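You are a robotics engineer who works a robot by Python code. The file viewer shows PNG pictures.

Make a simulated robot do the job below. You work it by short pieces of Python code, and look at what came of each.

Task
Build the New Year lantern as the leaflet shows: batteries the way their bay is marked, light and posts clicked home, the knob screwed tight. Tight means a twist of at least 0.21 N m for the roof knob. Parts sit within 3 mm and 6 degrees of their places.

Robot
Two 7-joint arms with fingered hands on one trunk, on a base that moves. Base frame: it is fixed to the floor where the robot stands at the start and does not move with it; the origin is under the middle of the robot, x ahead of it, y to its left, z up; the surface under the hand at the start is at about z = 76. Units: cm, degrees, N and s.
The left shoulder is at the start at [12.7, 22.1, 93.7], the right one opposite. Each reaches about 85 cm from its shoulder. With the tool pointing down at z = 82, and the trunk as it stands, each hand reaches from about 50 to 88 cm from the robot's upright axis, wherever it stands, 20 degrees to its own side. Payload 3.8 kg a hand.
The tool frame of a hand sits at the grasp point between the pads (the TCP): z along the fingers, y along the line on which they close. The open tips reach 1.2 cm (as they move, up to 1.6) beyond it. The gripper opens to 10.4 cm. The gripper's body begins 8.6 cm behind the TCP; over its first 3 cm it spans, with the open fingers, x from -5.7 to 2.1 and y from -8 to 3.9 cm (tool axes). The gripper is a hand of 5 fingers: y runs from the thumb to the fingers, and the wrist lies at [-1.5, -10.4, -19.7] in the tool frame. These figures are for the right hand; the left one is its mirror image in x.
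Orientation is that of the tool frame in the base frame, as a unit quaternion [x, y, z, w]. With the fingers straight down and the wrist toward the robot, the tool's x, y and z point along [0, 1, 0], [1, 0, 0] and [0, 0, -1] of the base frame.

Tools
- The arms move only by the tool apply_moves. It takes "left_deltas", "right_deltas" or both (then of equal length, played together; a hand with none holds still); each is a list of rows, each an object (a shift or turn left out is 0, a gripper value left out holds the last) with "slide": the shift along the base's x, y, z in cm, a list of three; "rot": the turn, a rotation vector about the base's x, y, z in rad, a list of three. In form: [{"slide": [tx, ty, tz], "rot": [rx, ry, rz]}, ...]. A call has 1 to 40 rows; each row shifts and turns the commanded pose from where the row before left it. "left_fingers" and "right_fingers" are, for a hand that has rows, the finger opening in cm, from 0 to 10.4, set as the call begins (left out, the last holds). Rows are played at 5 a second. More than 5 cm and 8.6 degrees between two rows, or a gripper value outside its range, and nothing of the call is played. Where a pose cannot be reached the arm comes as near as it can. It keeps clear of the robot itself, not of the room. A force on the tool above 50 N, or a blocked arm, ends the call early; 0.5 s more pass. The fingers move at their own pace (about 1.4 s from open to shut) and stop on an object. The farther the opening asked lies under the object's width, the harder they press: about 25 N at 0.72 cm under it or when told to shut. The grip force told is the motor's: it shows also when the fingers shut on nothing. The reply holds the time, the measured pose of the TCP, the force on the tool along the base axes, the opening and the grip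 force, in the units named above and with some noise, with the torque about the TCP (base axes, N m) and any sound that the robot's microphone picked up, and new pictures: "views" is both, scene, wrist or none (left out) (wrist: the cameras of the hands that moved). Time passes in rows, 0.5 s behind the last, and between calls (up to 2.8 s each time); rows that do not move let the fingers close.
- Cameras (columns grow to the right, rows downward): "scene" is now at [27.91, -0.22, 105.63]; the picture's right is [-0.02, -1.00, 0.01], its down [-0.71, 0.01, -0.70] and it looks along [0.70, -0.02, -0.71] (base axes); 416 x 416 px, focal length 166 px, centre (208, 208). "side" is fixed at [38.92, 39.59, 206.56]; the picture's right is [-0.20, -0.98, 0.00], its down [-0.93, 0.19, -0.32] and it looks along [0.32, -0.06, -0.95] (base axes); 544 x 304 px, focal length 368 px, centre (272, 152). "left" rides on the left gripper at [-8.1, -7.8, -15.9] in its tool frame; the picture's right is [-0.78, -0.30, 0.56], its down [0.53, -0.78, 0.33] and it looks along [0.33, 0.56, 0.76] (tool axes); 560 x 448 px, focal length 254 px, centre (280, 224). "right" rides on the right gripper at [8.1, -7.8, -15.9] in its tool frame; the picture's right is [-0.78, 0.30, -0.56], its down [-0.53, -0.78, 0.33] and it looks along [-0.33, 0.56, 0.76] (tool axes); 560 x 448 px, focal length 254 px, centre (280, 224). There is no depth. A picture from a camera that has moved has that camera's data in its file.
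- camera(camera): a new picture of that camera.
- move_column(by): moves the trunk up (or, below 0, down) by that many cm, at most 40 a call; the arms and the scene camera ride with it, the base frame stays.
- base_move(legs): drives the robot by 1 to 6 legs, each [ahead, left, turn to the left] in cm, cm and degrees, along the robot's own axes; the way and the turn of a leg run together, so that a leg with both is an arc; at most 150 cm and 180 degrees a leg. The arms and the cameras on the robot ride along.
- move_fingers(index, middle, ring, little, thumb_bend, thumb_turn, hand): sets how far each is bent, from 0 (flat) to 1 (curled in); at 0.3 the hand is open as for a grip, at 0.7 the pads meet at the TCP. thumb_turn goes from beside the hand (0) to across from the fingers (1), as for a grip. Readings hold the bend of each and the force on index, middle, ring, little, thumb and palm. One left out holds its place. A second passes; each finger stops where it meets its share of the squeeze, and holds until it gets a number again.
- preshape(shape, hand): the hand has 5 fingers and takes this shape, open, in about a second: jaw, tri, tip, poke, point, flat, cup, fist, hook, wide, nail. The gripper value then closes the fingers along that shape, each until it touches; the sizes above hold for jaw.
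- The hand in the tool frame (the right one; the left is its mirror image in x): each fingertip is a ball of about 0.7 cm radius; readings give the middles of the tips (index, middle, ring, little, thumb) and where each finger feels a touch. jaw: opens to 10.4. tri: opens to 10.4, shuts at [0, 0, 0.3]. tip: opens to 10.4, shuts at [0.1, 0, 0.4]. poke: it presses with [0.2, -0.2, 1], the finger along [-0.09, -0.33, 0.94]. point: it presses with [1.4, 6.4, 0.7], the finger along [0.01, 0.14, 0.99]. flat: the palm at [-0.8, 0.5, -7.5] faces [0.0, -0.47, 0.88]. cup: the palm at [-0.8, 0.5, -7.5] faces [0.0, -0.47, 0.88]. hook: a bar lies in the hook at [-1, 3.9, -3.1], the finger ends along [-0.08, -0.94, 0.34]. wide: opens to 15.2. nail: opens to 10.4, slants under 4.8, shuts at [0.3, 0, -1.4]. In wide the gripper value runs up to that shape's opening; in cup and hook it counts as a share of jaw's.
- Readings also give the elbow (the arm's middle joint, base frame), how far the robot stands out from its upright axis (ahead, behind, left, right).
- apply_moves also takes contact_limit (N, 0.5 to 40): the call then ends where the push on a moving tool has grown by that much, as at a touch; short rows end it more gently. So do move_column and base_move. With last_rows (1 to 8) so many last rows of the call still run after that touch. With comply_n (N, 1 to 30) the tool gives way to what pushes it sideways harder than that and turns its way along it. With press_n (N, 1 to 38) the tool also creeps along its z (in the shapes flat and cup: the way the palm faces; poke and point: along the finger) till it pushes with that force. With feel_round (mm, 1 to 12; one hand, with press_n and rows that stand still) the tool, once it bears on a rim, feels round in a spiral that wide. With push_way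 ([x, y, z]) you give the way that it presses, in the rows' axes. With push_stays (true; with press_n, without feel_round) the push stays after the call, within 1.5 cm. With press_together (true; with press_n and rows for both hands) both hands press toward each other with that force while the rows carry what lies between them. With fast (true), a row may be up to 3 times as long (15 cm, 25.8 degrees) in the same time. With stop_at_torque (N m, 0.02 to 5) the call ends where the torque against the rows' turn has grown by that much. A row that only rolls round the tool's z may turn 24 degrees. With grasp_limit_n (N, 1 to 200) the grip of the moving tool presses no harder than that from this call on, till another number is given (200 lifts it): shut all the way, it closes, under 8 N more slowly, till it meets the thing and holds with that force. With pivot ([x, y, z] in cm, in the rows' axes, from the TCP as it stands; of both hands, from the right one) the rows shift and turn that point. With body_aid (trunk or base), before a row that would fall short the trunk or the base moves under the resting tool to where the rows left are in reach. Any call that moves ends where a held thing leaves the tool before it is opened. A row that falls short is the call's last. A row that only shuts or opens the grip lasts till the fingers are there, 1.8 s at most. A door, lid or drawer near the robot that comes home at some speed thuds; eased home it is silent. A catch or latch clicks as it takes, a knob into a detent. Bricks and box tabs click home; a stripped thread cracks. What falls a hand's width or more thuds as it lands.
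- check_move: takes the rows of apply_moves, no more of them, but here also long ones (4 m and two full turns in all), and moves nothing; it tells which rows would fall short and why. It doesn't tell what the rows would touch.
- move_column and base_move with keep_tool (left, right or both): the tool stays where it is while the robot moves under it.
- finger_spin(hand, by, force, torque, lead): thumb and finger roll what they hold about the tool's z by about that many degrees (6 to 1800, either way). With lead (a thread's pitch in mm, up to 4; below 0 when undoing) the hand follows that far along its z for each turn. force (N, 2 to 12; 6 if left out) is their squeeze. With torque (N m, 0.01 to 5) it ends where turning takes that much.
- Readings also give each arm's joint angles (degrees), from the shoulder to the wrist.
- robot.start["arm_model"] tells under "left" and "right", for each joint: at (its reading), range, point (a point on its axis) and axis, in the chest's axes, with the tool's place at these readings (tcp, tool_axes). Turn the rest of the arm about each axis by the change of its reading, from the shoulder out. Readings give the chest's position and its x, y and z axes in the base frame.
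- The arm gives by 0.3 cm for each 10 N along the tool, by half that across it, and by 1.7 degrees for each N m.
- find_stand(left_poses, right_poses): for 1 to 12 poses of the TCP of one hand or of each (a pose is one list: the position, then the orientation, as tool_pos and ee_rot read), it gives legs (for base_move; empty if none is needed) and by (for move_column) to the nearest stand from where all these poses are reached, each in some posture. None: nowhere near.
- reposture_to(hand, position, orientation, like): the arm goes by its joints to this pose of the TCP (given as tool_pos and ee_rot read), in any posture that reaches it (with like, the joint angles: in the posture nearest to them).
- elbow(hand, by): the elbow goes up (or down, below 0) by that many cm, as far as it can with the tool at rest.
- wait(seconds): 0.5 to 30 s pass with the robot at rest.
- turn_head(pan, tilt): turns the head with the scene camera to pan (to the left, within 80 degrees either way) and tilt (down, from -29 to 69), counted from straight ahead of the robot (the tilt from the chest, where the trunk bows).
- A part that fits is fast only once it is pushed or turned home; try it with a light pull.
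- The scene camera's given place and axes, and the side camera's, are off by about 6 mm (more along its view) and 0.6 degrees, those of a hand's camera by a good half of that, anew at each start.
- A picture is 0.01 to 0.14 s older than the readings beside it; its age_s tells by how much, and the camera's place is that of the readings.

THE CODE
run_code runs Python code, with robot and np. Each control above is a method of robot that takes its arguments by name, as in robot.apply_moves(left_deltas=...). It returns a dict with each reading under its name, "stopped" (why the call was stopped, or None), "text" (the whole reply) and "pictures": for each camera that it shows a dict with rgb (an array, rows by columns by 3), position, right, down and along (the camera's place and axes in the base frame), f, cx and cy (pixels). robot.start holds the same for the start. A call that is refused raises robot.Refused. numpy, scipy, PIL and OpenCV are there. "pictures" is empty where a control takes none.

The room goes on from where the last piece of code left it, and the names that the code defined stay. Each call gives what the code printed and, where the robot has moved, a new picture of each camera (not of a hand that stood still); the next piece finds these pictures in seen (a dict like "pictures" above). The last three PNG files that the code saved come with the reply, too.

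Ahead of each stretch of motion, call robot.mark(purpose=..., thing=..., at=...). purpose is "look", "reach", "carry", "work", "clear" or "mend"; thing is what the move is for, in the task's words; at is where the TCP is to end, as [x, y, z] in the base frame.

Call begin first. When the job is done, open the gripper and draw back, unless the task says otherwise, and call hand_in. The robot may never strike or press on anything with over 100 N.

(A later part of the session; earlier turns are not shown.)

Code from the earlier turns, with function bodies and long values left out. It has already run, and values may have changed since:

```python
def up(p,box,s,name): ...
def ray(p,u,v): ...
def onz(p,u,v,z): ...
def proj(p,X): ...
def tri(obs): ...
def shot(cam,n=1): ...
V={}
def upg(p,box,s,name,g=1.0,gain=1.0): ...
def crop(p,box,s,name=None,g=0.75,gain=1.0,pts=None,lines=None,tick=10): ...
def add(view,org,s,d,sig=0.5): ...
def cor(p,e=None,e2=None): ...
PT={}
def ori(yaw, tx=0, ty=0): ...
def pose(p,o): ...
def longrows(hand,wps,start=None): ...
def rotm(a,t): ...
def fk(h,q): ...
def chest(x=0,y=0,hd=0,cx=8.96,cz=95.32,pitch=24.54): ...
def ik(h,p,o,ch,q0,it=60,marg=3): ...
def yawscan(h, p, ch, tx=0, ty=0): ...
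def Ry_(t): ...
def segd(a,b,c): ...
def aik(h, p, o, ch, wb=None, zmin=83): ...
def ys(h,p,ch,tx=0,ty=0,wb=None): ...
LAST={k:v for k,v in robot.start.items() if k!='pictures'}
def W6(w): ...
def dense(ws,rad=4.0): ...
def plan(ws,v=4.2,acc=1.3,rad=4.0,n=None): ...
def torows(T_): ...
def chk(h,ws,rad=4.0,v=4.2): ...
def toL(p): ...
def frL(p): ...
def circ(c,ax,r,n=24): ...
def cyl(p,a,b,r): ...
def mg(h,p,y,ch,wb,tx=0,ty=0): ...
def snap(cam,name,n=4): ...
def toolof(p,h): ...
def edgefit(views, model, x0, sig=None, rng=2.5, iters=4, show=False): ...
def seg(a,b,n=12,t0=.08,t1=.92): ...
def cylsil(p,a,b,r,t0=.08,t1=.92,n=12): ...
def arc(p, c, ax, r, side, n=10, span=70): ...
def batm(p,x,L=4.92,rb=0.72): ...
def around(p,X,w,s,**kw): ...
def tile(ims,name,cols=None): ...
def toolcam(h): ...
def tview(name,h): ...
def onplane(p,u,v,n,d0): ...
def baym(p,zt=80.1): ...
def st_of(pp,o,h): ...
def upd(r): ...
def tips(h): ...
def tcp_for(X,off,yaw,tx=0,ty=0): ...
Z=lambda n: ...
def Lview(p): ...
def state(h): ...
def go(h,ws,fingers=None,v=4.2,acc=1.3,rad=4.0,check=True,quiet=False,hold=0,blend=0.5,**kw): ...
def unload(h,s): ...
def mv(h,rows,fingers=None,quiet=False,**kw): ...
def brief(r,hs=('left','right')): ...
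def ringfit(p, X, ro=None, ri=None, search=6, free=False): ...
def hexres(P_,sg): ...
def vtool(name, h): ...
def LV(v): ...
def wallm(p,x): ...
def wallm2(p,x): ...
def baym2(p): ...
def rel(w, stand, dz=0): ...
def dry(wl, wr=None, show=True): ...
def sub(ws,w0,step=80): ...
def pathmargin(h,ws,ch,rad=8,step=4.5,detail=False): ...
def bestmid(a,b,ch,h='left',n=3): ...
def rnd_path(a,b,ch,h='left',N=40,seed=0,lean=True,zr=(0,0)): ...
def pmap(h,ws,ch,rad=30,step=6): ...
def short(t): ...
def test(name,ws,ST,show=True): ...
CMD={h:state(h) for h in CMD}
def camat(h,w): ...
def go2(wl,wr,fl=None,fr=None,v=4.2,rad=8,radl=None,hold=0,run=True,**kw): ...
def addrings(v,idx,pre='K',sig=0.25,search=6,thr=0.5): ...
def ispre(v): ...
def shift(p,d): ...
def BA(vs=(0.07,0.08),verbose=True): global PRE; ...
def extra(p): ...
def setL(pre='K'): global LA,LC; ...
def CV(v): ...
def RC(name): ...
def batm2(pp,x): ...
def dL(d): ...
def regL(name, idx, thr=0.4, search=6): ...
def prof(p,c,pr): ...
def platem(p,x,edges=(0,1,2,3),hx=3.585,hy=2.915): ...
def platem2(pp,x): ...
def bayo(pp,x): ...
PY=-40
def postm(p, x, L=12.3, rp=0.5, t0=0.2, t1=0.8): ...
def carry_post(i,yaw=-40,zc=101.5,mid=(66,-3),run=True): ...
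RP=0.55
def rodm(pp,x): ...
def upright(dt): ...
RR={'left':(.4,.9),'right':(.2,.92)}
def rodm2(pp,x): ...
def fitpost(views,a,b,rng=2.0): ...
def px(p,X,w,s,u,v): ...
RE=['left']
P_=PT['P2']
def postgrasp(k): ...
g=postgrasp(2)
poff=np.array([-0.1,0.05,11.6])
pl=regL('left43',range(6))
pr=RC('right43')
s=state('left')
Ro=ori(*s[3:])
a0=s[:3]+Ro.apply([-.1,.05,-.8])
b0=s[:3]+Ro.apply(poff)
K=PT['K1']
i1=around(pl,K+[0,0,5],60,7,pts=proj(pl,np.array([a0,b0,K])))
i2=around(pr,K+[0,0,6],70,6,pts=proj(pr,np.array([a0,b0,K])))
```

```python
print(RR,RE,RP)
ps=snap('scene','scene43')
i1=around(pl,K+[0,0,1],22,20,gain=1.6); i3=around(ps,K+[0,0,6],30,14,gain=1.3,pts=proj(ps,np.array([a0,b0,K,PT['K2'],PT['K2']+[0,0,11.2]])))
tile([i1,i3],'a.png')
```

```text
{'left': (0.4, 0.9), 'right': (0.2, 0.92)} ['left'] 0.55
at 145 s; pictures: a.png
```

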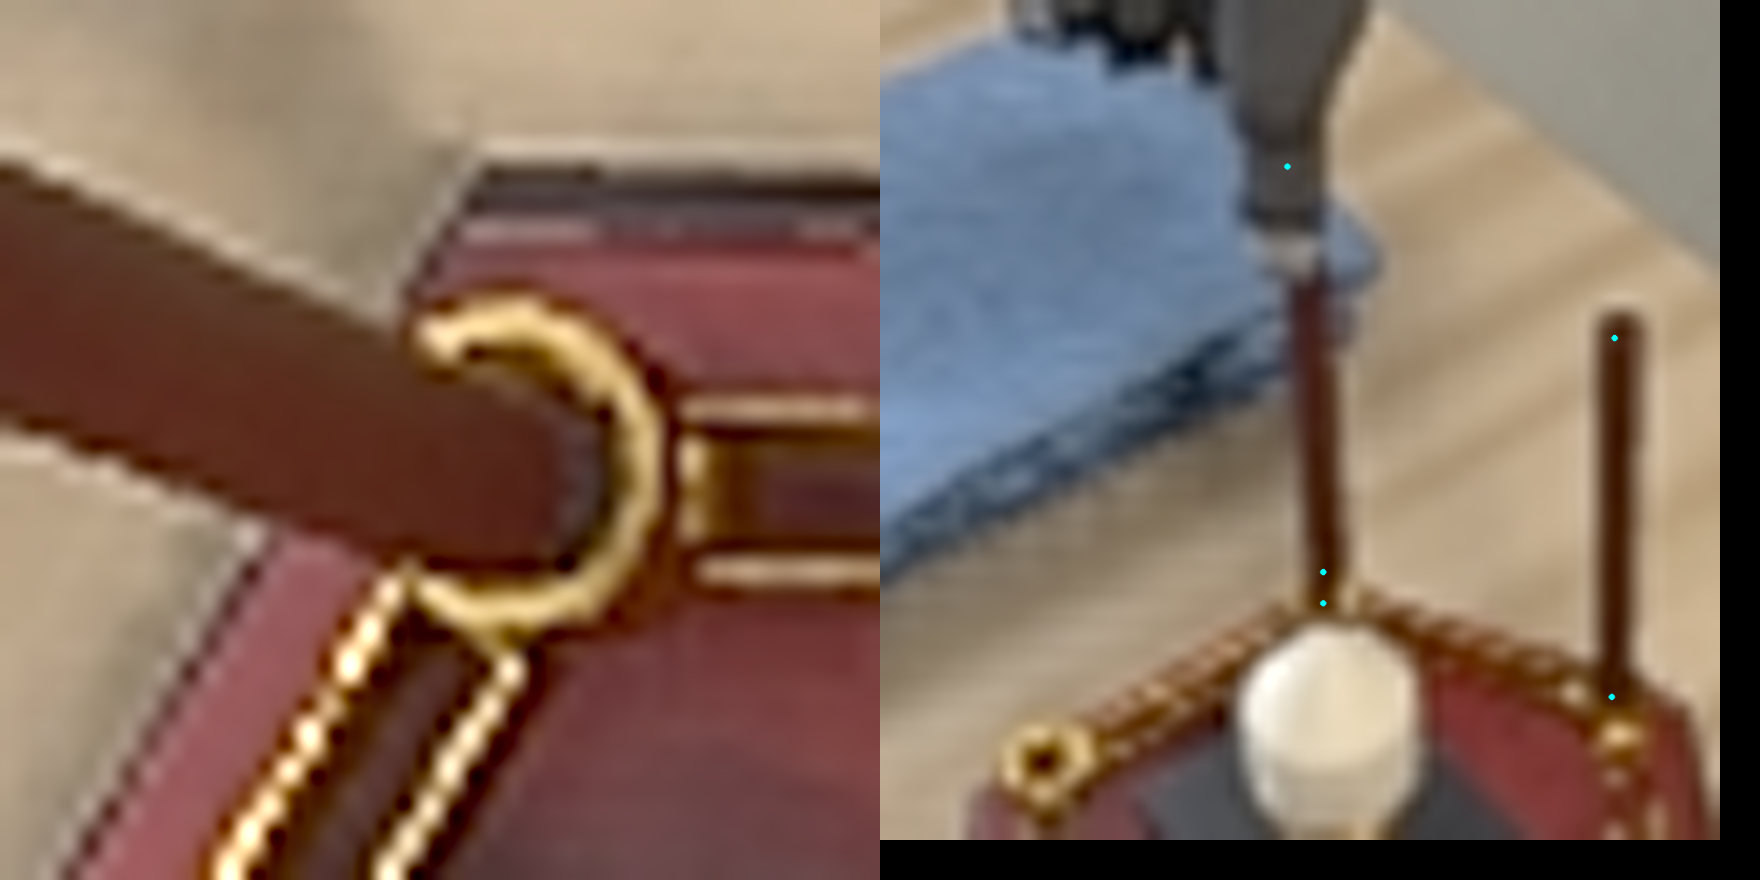

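```python
LP=12.42
def pfit(pl,a0,b0,pr=None,show=True,rng=2.5,rr=(0.0,0.9),t0=.3):
    def ab(x):
        d=np.array([x[3],x[4],0.]); d[2]=-np.sqrt(LP**2-d@d); return np.array(x[:3]),x[:3]+d
    def m(p,x):
        a,b=ab(x)
        if p['cam']=='left':
            return cylsil(p,a,b,RP,t0,.93,20)+[arc(p,a,b-a,RP,-1,12,80)]+[arc(p,b,b-a,RP-.03,1,8,55)]
        L=[arc(p,a,b-a,RP-.05,1,6,50)]
        if rr[1]>rr[0]>0: L+=cylsil(p,a,b,RP,rr[0],rr[1],14)
        return L
    x=edgefit([pl]+([pr] if pr is not None else []),m,np.r_[a0,(b0-a0)[:2]],sig=[.3,.3,.12,1,1],rng=rng,iters=5)
    a,b=ab(x)
    if show:
        ims=[around(pl,(a+b)/2+[0,0,1],50,9,gain=1.4,lines=m(pl,x))]
        if pr is not None: ims.append(around(pr,(a+b)/2,64,7,gain=1.3,lines=m(pr,x)))
        tile(ims,'a.png')
    return a,b
a,b=pfit(pl,a0,b0,pr); print(a,b,'foot-K',b-K,'top-K',a-K)
```

```text
fit [ 49.81 -23.7   93.02  -0.56   0.32] med res 0.2 n 62
[ 49.81 -23.7   93.02] [ 49.25 -23.37  80.62] foot-K [-0.61  0.12  1.14] top-K [-0.05 -0.2  13.54]
at 145 s; pictures: a.png
```

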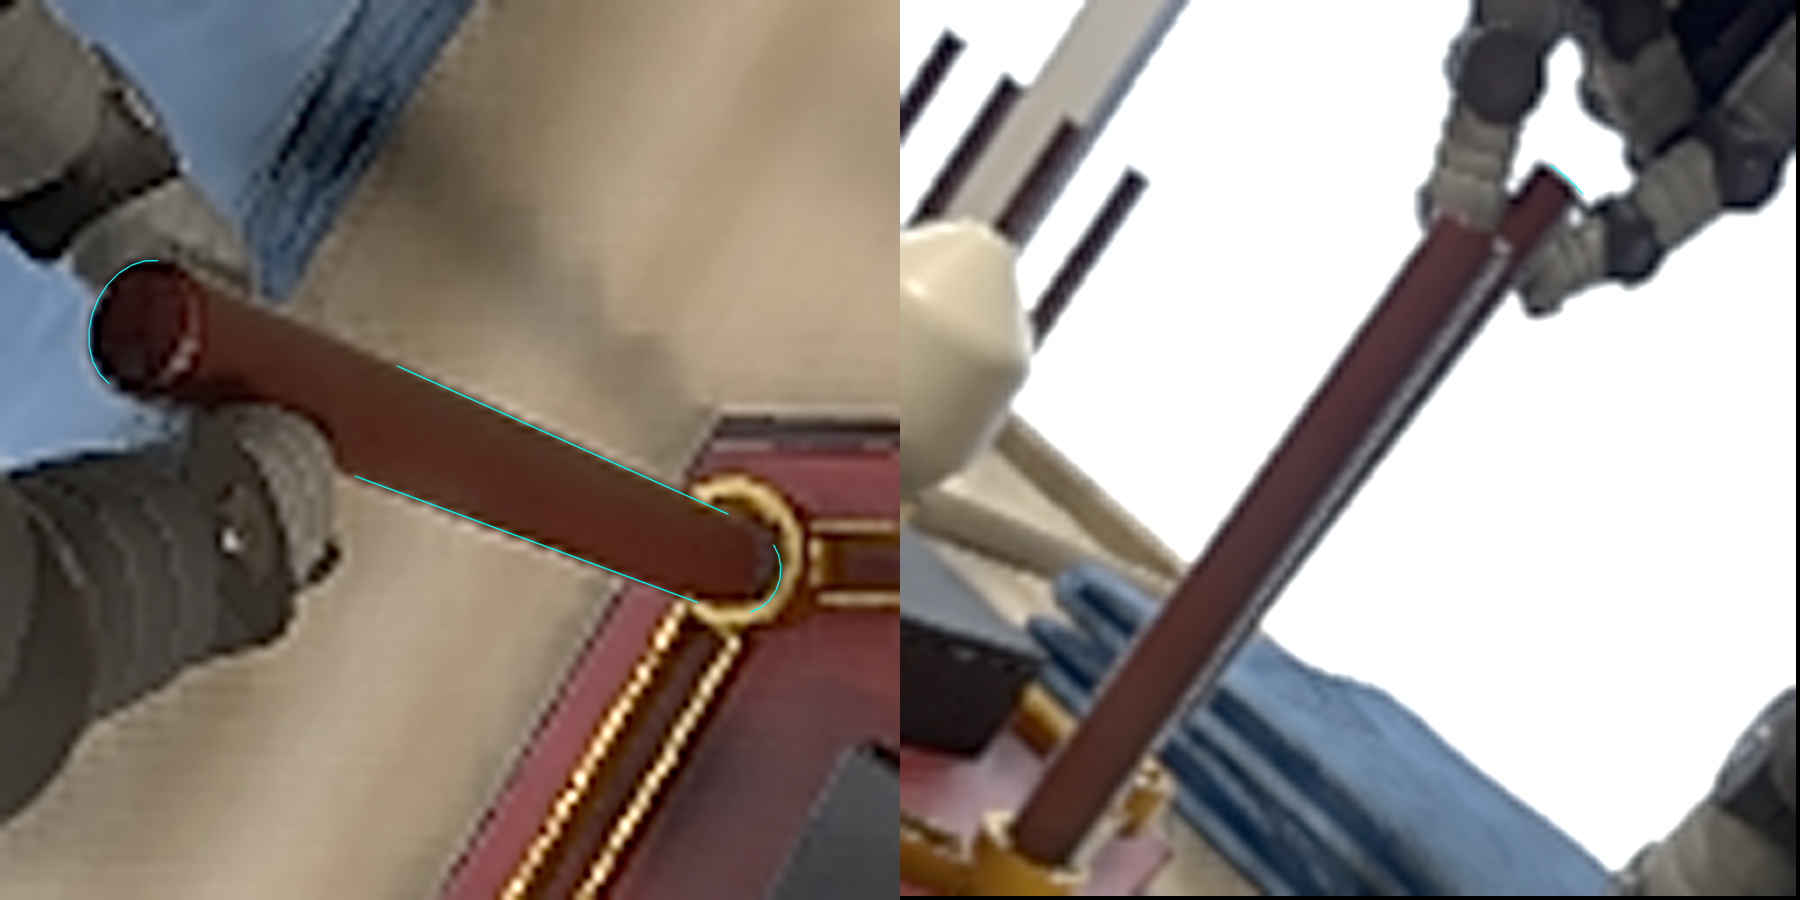

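```python
def pfit(pl,a0,b0,pr=None,show=True,rng=2.5,rr=(0.2,0.9),sides=(0,1),t0=.3,foot=True,ps=None,rs=(.25,.9),rfoot=False):
    def ab(x):
        d=np.array([x[3],x[4],0.]); d[2]=-np.sqrt(LP**2-d@d); return np.array(x[:3]),x[:3]+d
    def m(p,x):
        a,b=ab(x)
        if p['cam']=='left':
            return cylsil(p,a,b,RP,t0,.93,20)+[arc(p,a,b-a,RP,-1,12,80)]+([arc(p,b,b-a,RP-.03,1,8,55)] if foot else [])
        if p['cam']=='scene': return cylsil(p,a,b,RP,rs[0],rs[1],12)
        L=[arc(p,a,b-a,RP-.05,1,6,50)]
        S=cylsil(p,a,b,RP,rr[0],rr[1],20); L+=[S[k] for k in sides]
        if rfoot: L+=[arc(p,b,b-a,RP-.05,1,6,50)]
        return L
    vs=[v for v in (pl,pr,ps) if v is not None]
    x=edgefit(vs,m,np.r_[a0,(b0-a0)[:2]],sig=[.3,.3,.15,1,1],rng=rng,iters=5)
    a,b=ab(x)
    if show:
        ims=[around(pl,(a+b)/2+[0,0,1],56,8,gain=1.4,lines=m(pl,x))]
        if pr is not None:
            w=int(np.abs(proj(pr,a)-proj(pr,b)).max()/2+12); ims.append(around(pr,(a+b)/2,w,896/(2*w),gain=1.3,lines=m(pr,x)))
        tile(ims,'a.png')
    return a,b
# scene registered on the rings and the standing post
def regS(name,posts=()):
    p0=cor(V[name]); K_=[PT[f'K{i}'] for i in range(6)]
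    def pp(x): q=dict(p0); q['cx']=p0['cx']+x[0]; q['cy']=p0['cy']+x[1]; return q
    def m(p,x):
        L=[]
        for i in posts: L+=cylsil(pp(x),K_[i]+[0,0,11.2],K_[i],RP,.05,.85,14)+[arc(pp(x),K_[i]+[0,0,11.2],[0,0,1],RP,-1,5,40)]
        return L
    x=edgefit([p0],m,[0.4,-.5],sig=[1,1],rng=1.5); return pp(x)
psr=regS('scene43',[2])
for sd in (0,1):
    print(sd,cylsil(pr,a,b,RP,.2,.6,3)[sd])
a1,b1=pfit(pl,a,b,pr,rr=(.2,.62),sides=(1,),foot=False,ps=psr,rng=1.2); print(a1,b1,'foot-K',b1-K,'top-K',a1-K)
```

```text
fit [ 0.38 -0.53] med res 0.21 n 33
0 [[266.3  144.86]
 [254.24 160.39]
 [242.38 175.67]]
1 [[273.01 150.59]
 [260.98 165.96]
 [249.15 181.08]]
fit [ 49.79 -23.68  93.03  -0.52   0.32] med res 0.19 n 99
[ 49.79 -23.68  93.03] [ 49.27 -23.36  80.62] foot-K [-0.59  0.14  1.15] top-K [-0.07 -0.19 13.55]
at 145 s; pictures: a.png
```

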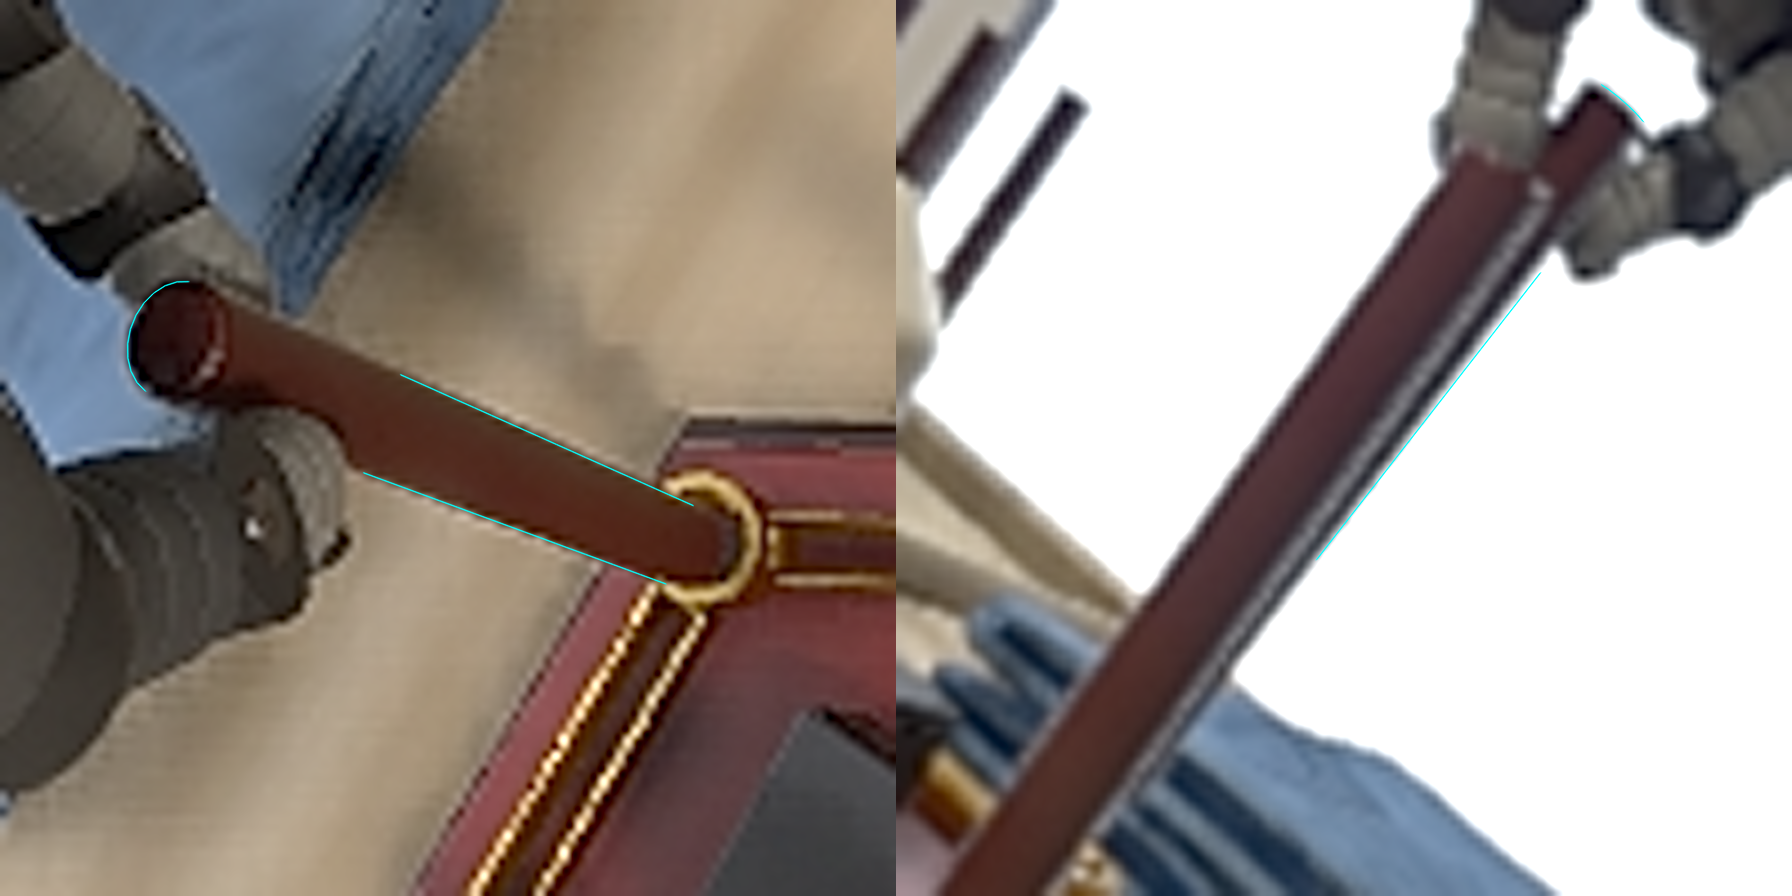

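```python
def postpose(a,b,K,dz,s=None,frac=1.0):
    s=state('left') if s is None else s
    Ro=ori(*s[3:]); bt=Ro.inv().apply(b-s[:3]); dt=Ro.inv().apply(b-a)/LP
    t=upright(dt); t=s[4:]+(t-s[4:])*frac
    w=tcp_for(K+[0,0,dz],bt,s[3],*t); print('foot in tool',bt,'dir',dt,'lean',t)
    return CMD['left']+(w-s)
w=postpose(a1,b1,K,0.35); print(w)
robot.mark(purpose='carry',thing='post',at=list(map(float,w[:3]-[0,0,1.5])))
r=go('left',[w],v=1.0,acc=0.4,hold=2,blend=0)
pl=snap('left','left44'); pr=snap('right','right44'); pl=regL('left44',range(6)); pr=RC('right44'); snap('scene','scene44'); psr=regS('scene44',[2])
a1,b1=pfit(pl,K+[0,0,.35+LP],K+[0,0,.35],pr,rr=(.2,.62),sides=(1,),foot=False,ps=psr,rng=1.6); print('foot-K',b1-K,'top-K',a1-K)
```

```text
foot in tool [-0.31 -0.54 11.48] dir [-0.01 -0.05  1.  ] lean [-2.81  0.51]
[ 49.99 -23.27  91.31 -40.    -2.8    0.45]
err [-0.14  0.02 -0.11 -0.08  0.15 -0.18]
left [ 49.85 -23.25  91.2  -40.08  -2.66   0.28] F [0.0, -0.5, -0.3] mean [0.14, -0.15, -0.39] T [0.0, -0.01, 0.0] w 0.72 g 6.1 ff [5.0, 0.0, 0.1, 0.0, 5.2, 0.0] 
   q [118.3, 34.6, -103.8, 107.4, 61.2, -75.5, 84.9] elb [54.22, 15.56, 114.7] touch [[-0.2, 0.71, 0.4], None, None, None, [-0.11, -0.47, 0.29]]
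t 146.7 stopped None 
left44 4 rings; corr [-0.13  0.13 -0.18  0.01  0.03  0.39] res 0.47
right shift [1.28 0.61]
fit [ 0.39 -0.55] med res 0.21 n 33
fit [ 49.76 -23.4   92.25  -0.05  -0.03] med res 0.19 n 100
foot-K [-0.15  0.06  0.35] top-K [-0.1   0.09 12.77]
at 147 s; pictures: scene, left, side, a.png
```

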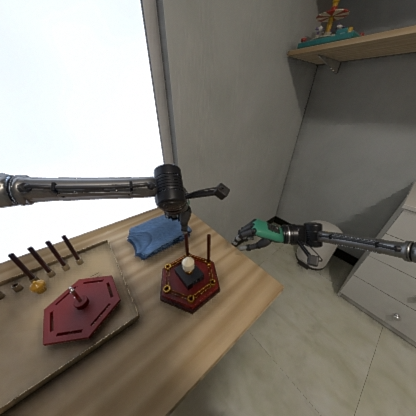

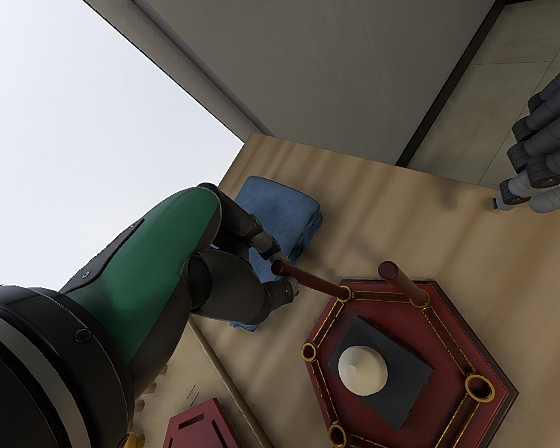

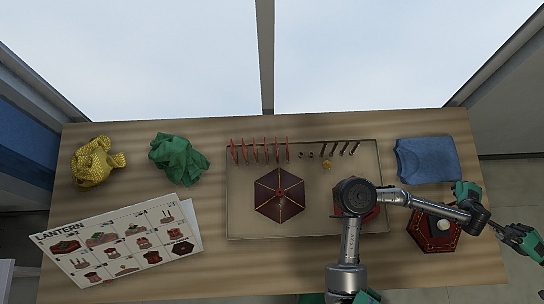

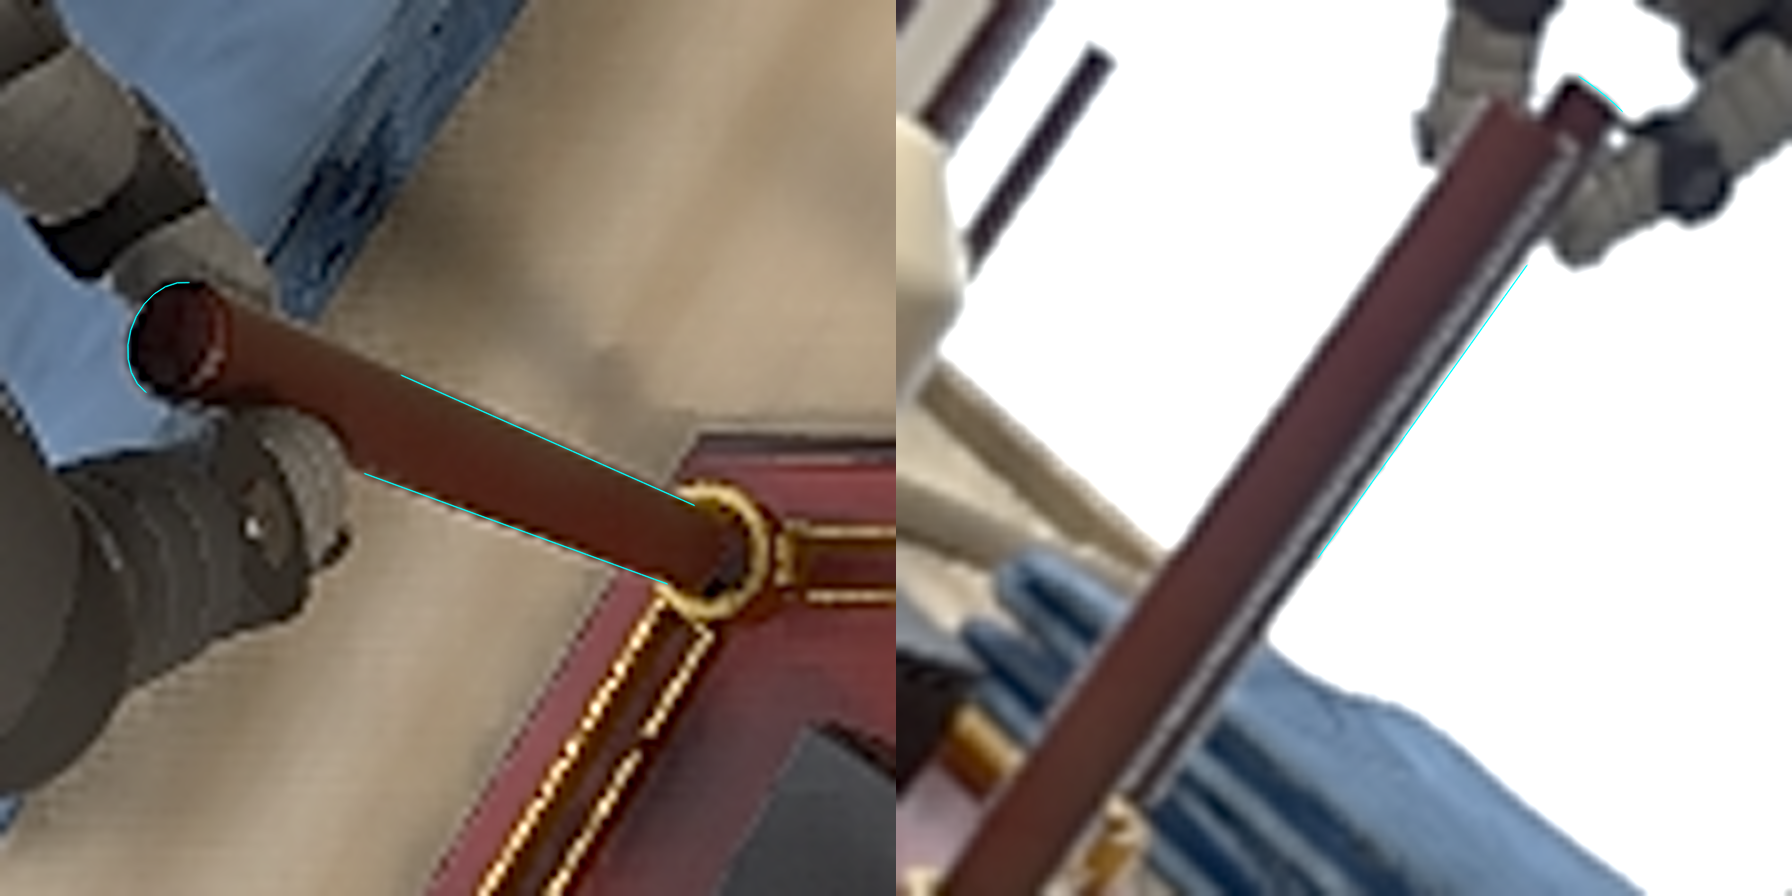

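```python
r=mv('left',[[.12,-.05,-.1],[0,0,-.25],[0,0,-.3],[0,0,-.3],[0,0,-.25],[0,0,0],[0,0,0]],contact_limit=3.5); print(LAST['left_fingertips'])
pl=snap('left','left45'); pr=snap('right','right45'); pl=regL('left45',range(6)); pr=RC('right45'); snap('scene','scene45'); psr=regS('scene45',[2])
a1,b1=pfit(pl,K+[0,0,-.8+LP],K+[0,0,-.8],pr,rr=(.2,.62),sides=(1,),foot=False,ps=psr,rng=1.6); print('foot-K',b1-K,'top-K',a1-K)
```

```text
left [ 50.05 -23.44  90.74 -40.05  -2.63   0.26] F [-0.5, 0.1, -1.2] mean None T [0.03, -0.01, -0.01] w 0.85 g 8.1 ff [7.3, 0.0, 0.0, 0.1, 7.3, 0.0] 
   q [117.6, 34.5, -103.9, 107.0, 60.5, -75.1, 84.9] elb [54.52, 15.4, 114.52] touch [[-0.21, 0.64, 0.36], None, None, None, [-0.07, -0.47, 0.23]]
t 148.1 stopped stopped in row 5 (left hand): the force on the tool changed by as much as was asked; the commanded pose now lies on the row's line, as far along as the tool got 
[[-0.11, 1.12, 0.43], [0.86, -0.18, -5.8], [2.47, -0.43, -6.54], [3.68, -0.49, -7.05], [-0.06, -1.03, 0.28]]
left45 4 rings; corr [-0.06  0.13 -0.1   0.01  0.05  0.43] res 0.38
right shift [0.9 0.3]
fit [ 0.38 -0.58] med res 0.19 n 33
fit [ 49.82 -23.56  91.25   0.21   0.12] med res 0.16 n 88
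foot-K [ 0.17  0.06 -0.65] top-K [-0.04 -0.07 11.77]
at 148 s; pictures: scene, left, side, a.png
```

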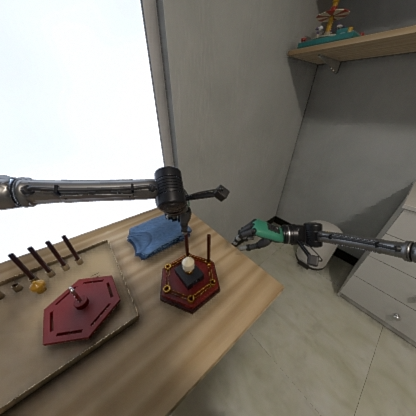

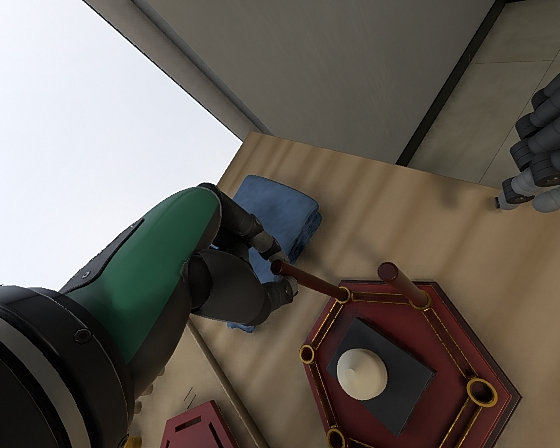

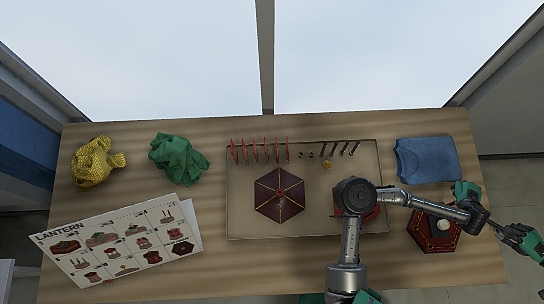

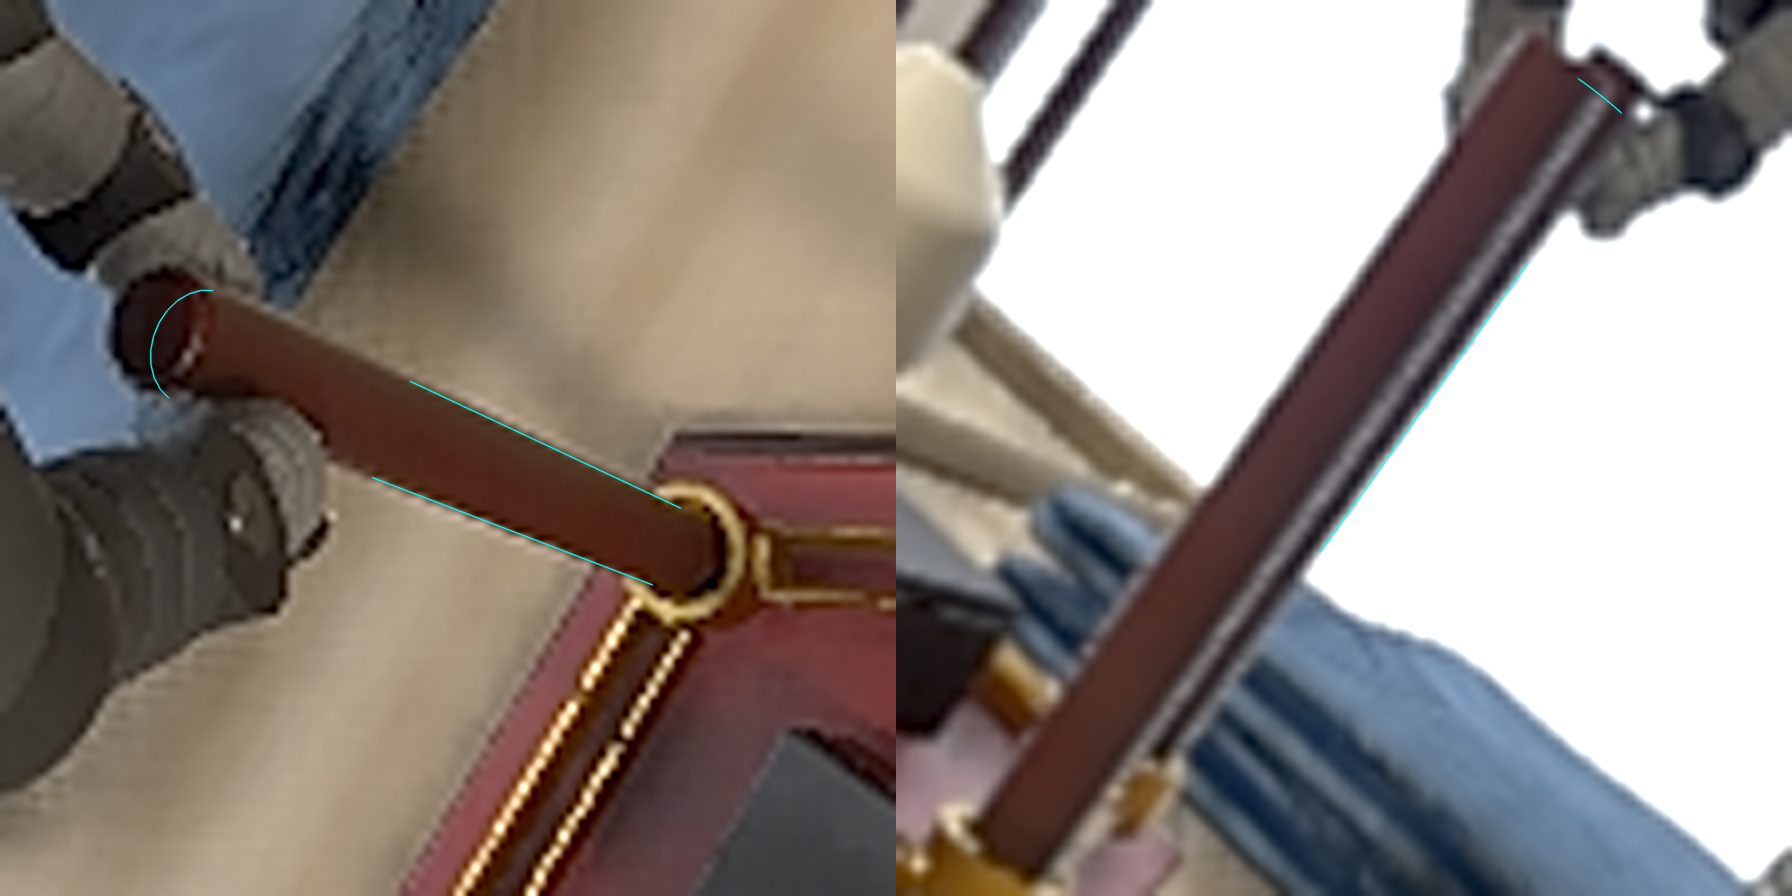

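```python
a1,b1=pfit(pl,K+[0,0,-.1+LP],K+[0,0,-.1],pr,rr=(.2,.62),sides=(1,),foot=False,ps=psr,rng=1.6,show=False); print('foot-K',b1-K,'top-K',a1-K)
cc=circ(K,0.6) if False else np.array([K+0.62*np.array([np.cos(t),np.sin(t),0]) for t in np.linspace(0,6.3,30)])
i1=around(CV('left44'),K,14,30,gain=1.8); i2=around(pl,K,14,30,gain=1.8)
i3=around(pr,K,14,30,gain=1.5);i4=around(RC('right44'),K,14,30,gain=1.5)
tile([i1,i2,i4,i3],'a.png',2)
```

```text
fit [ 49.92 -23.58  91.82  -0.     0.14] med res 0.18 n 99
foot-K [ 0.06  0.06 -0.07] top-K [ 0.06 -0.09 12.35]
right shift [1.28 0.61]
at 148 s; pictures: a.png
```

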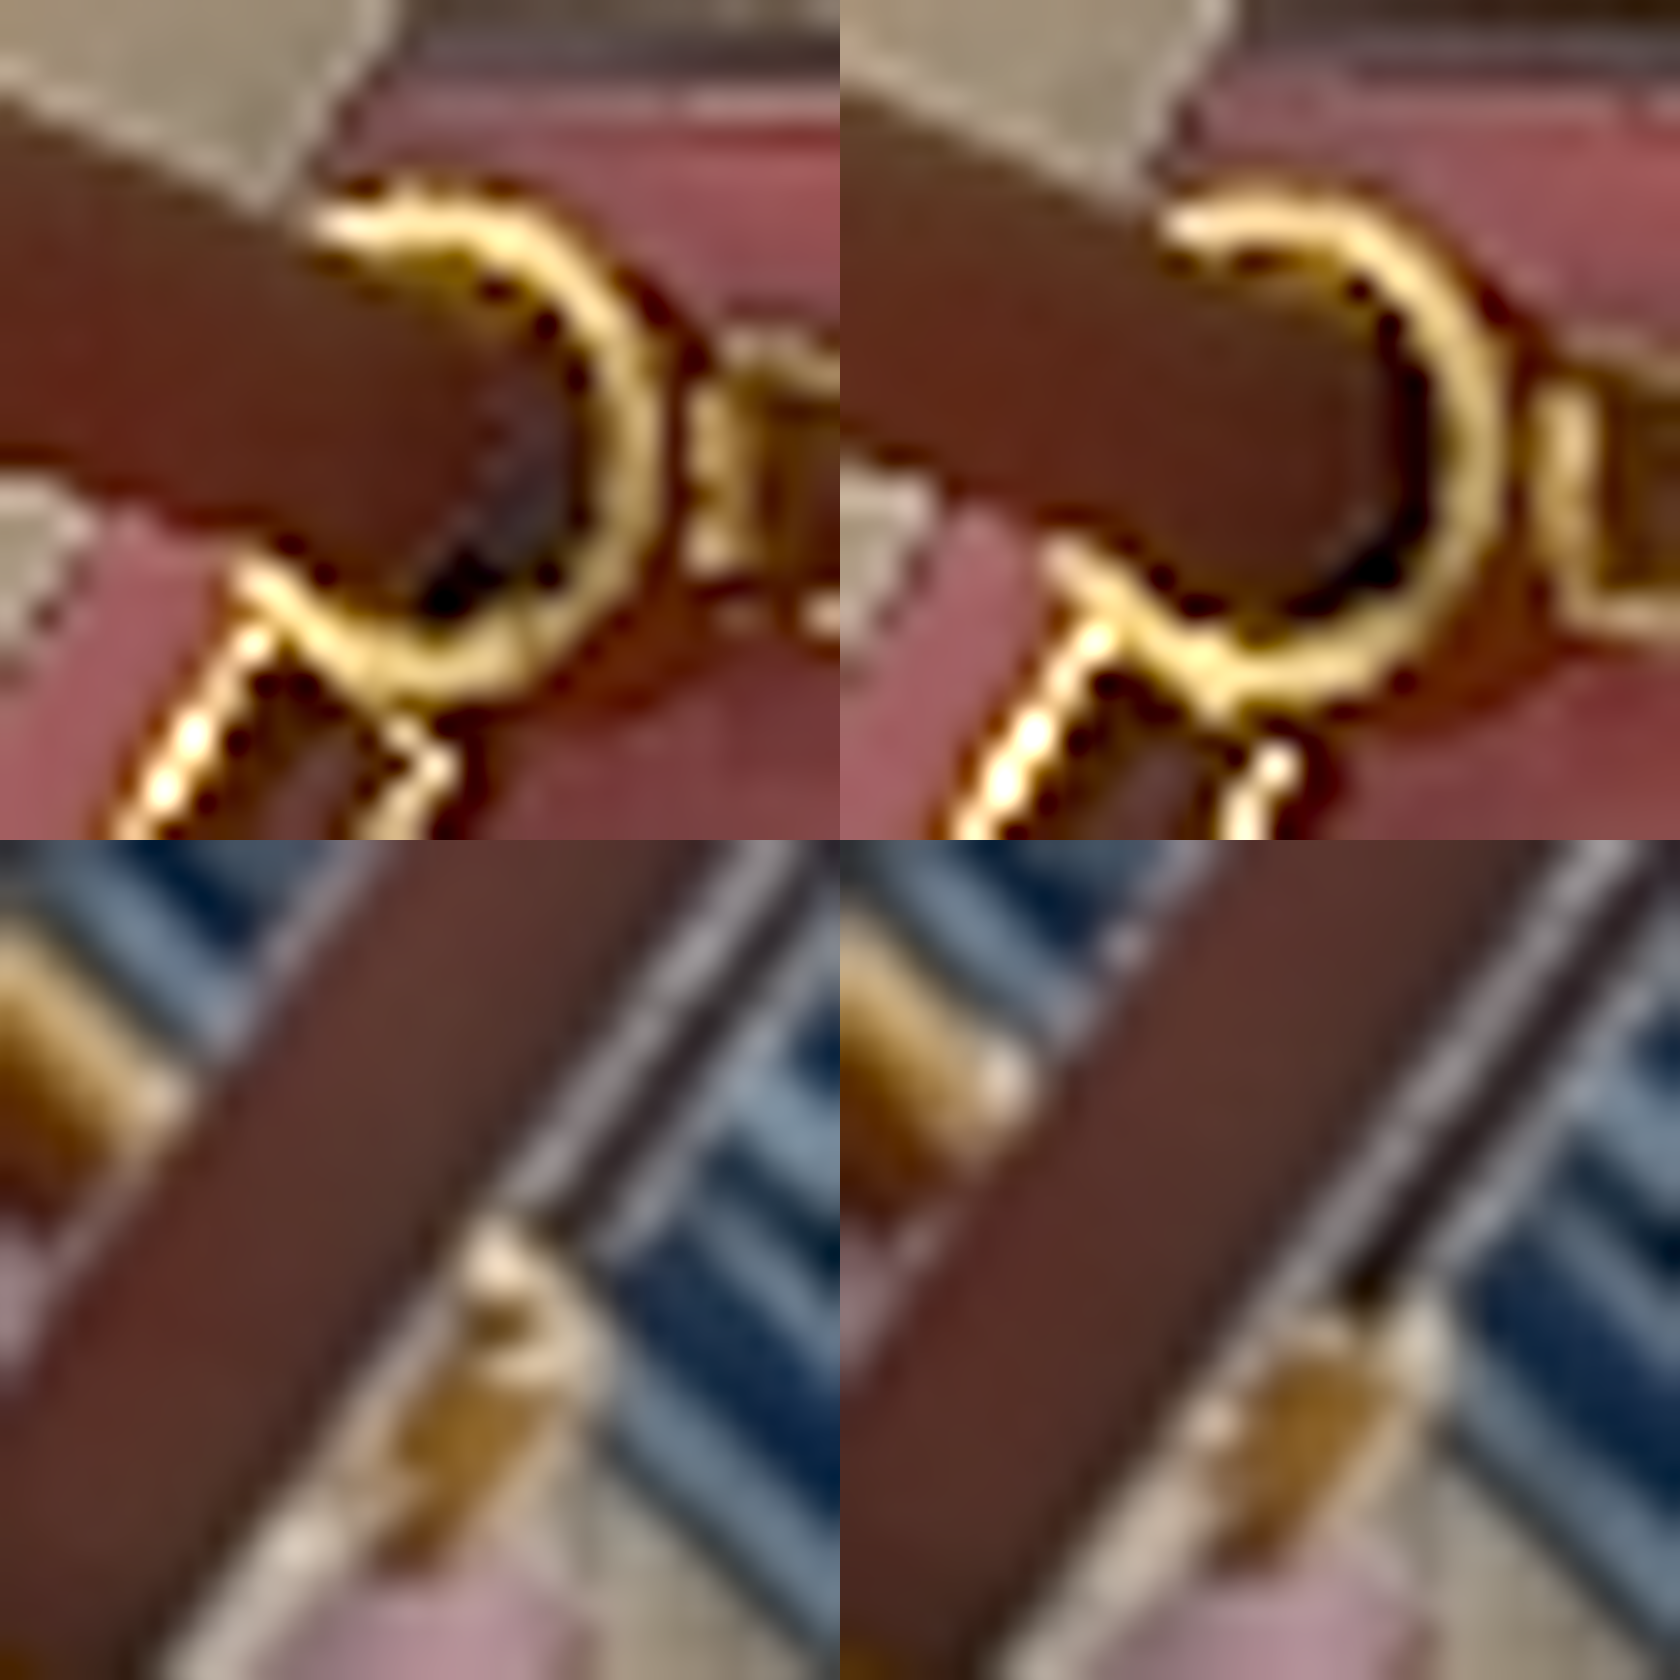

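```python
r=mv('left',[[-.02,-.02,.15],[-.08,-.06,.0],[0,0,-.15],[0,0,-.2],[0,0,-.25],[0,0,-.3],[0,0,0],[0,0,0]],contact_limit=3.0); print(LAST['left_fingertips'])
pl=snap('left','left46'); pr=snap('right','right46'); pl=regL('left46',range(6)); pr=RC('right46'); snap('scene','scene46'); psr=regS('scene46',[2])
dz=state('left')[2]-11.35-K[2]
a1,b1=pfit(pl,K+[0,0,dz+LP],K+[0,0,dz],pr,rr=(.2,.62),sides=(1,),foot=False,ps=psr,rng=1.6); print('foot-K',b1-K,'top-K',a1-K)
```

```text
left [ 49.97 -23.42  90.02 -40.09  -2.59   0.25] F [0.6, 0.1, -0.5] mean [-0.2, -0.33, -0.06] T [0.04, -0.01, 0.01] w 0.79 g 6.0 ff [4.6, 0.1, 0.0, 0.0, 4.6, 0.0] 
   q [116.8, 34.3, -104.1, 107.0, 59.6, -74.9, 85.5] elb [54.4, 15.18, 113.99] touch [[-0.22, 0.7, 0.38], None, None, None, [-0.13, -0.45, 0.4]]
t 149.9 stopped None 
[[-0.11, 1.12, 0.43], [0.86, -0.18, -5.8], [2.47, -0.43, -6.54], [3.68, -0.49, -7.05], [-0.06, -1.03, 0.28]]
left46 4 rings; corr [-0.07  0.08 -0.19  0.03  0.05  0.39] res 0.4
right shift [1.26 0.67]
fit [ 0.38 -0.53] med res 0.19 n 33
fit [ 49.63 -23.68  91.36   0.12   0.27] med res 0.17 n 95
foot-K [-0.12  0.08 -0.54] top-K [-0.23 -0.18 11.88]
at 150 s; pictures: scene, left, side, a.png
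```

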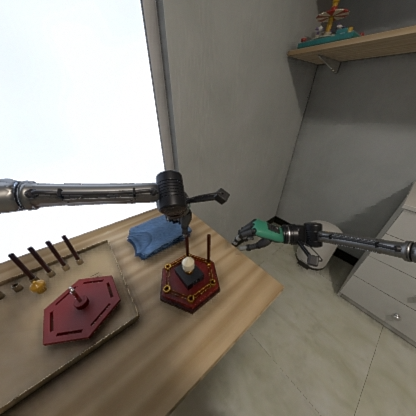

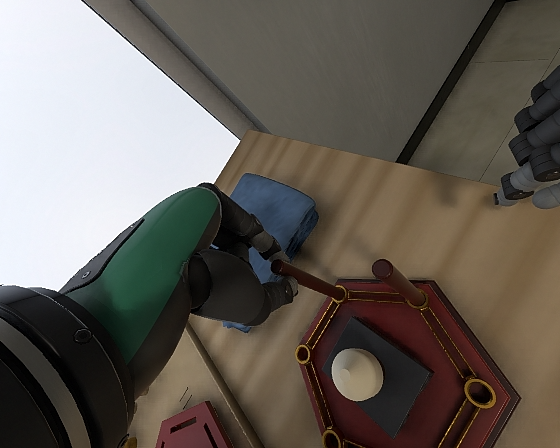

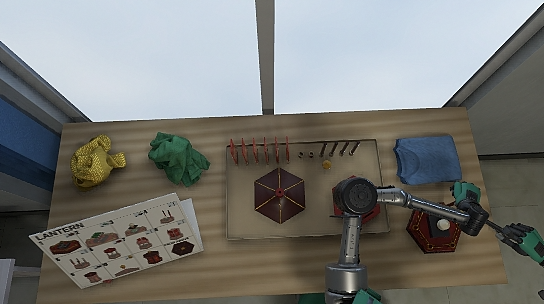

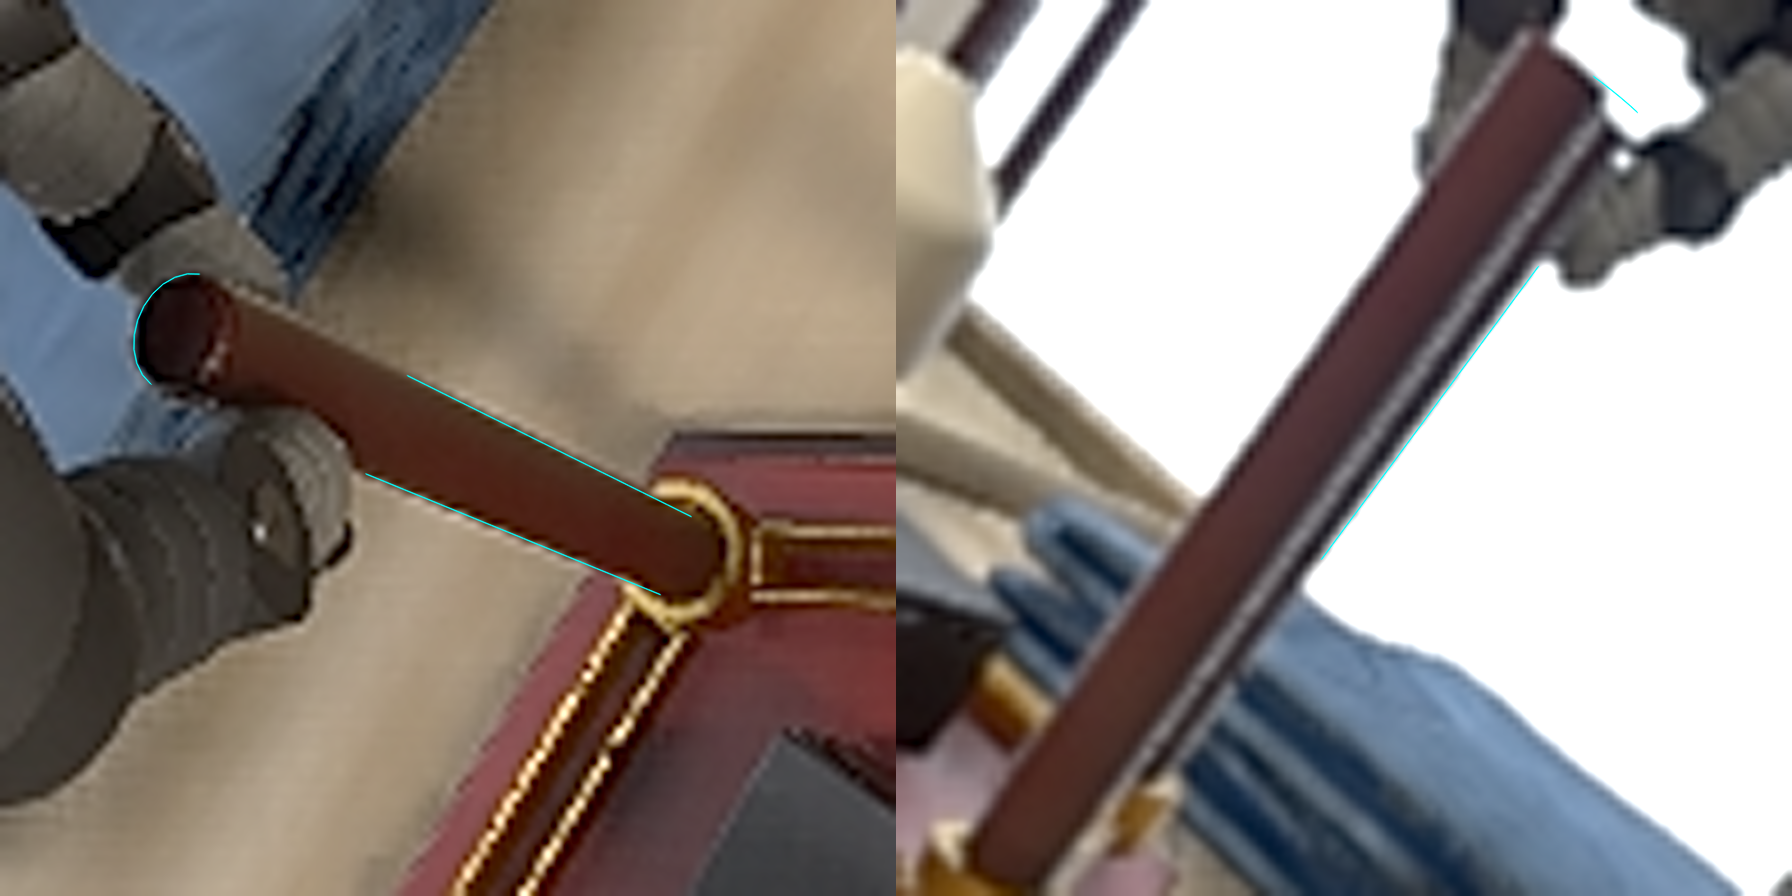

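```python
robot.mark(purpose='work',thing='post',at=[49.95,-23.4,89.5])
r=mv('left',[[0,0,-.2]]*6+[[0,0,0]]*2,contact_limit=13); print(LAST['left_fingertips'],r.get('heard'))
pl=snap('left','left47'); pr=snap('right','right47'); pl=regL('left47',range(6)); pr=RC('right47')
i1=around(pl,K+[0,0,6],56,8,gain=1.4,pts=proj(pl,np.array([K+[0,0,11.2]]))); i2=around(pr,K+[0,0,6],64,7,pts=proj(pr,np.array([K+[0,0,11.2]]))); tile([i1,i2],'a.png')
```

```text
left [ 50.04 -23.43  89.43 -39.95  -2.96   0.17] F [1.2, 2.6, 9.9] mean [0.47, 2.47, 10.43] T [-0.02, 0.0, 0.0] w 0.84 g 11.6 ff [11.9, 0.0, 0.0, 0.1, 12.7, 0.1] 
   q [115.9, 34.3, -104.4, 107.0, 58.3, -74.5, 86.1] elb [54.42, 14.99, 113.81] touch [[-0.19, 0.78, 0.33], None, None, None, [-0.21, -0.49, 0.39]]
t 151.7 stopped None {'heard': 'snap'}
[[-0.12, 1.03, 0.44], [0.78, -0.21, -5.93], [2.47, -0.43, -6.54], [3.68, -0.49, -7.05], [0.03, -0.99, 0.23]] snap
left47 4 rings; corr [ 0.01  0.08 -0.17  0.06  0.13  0.43] res 0.92
right shift [1.87 1.24]
at 152 s; pictures: scene, left, side, a.png
```

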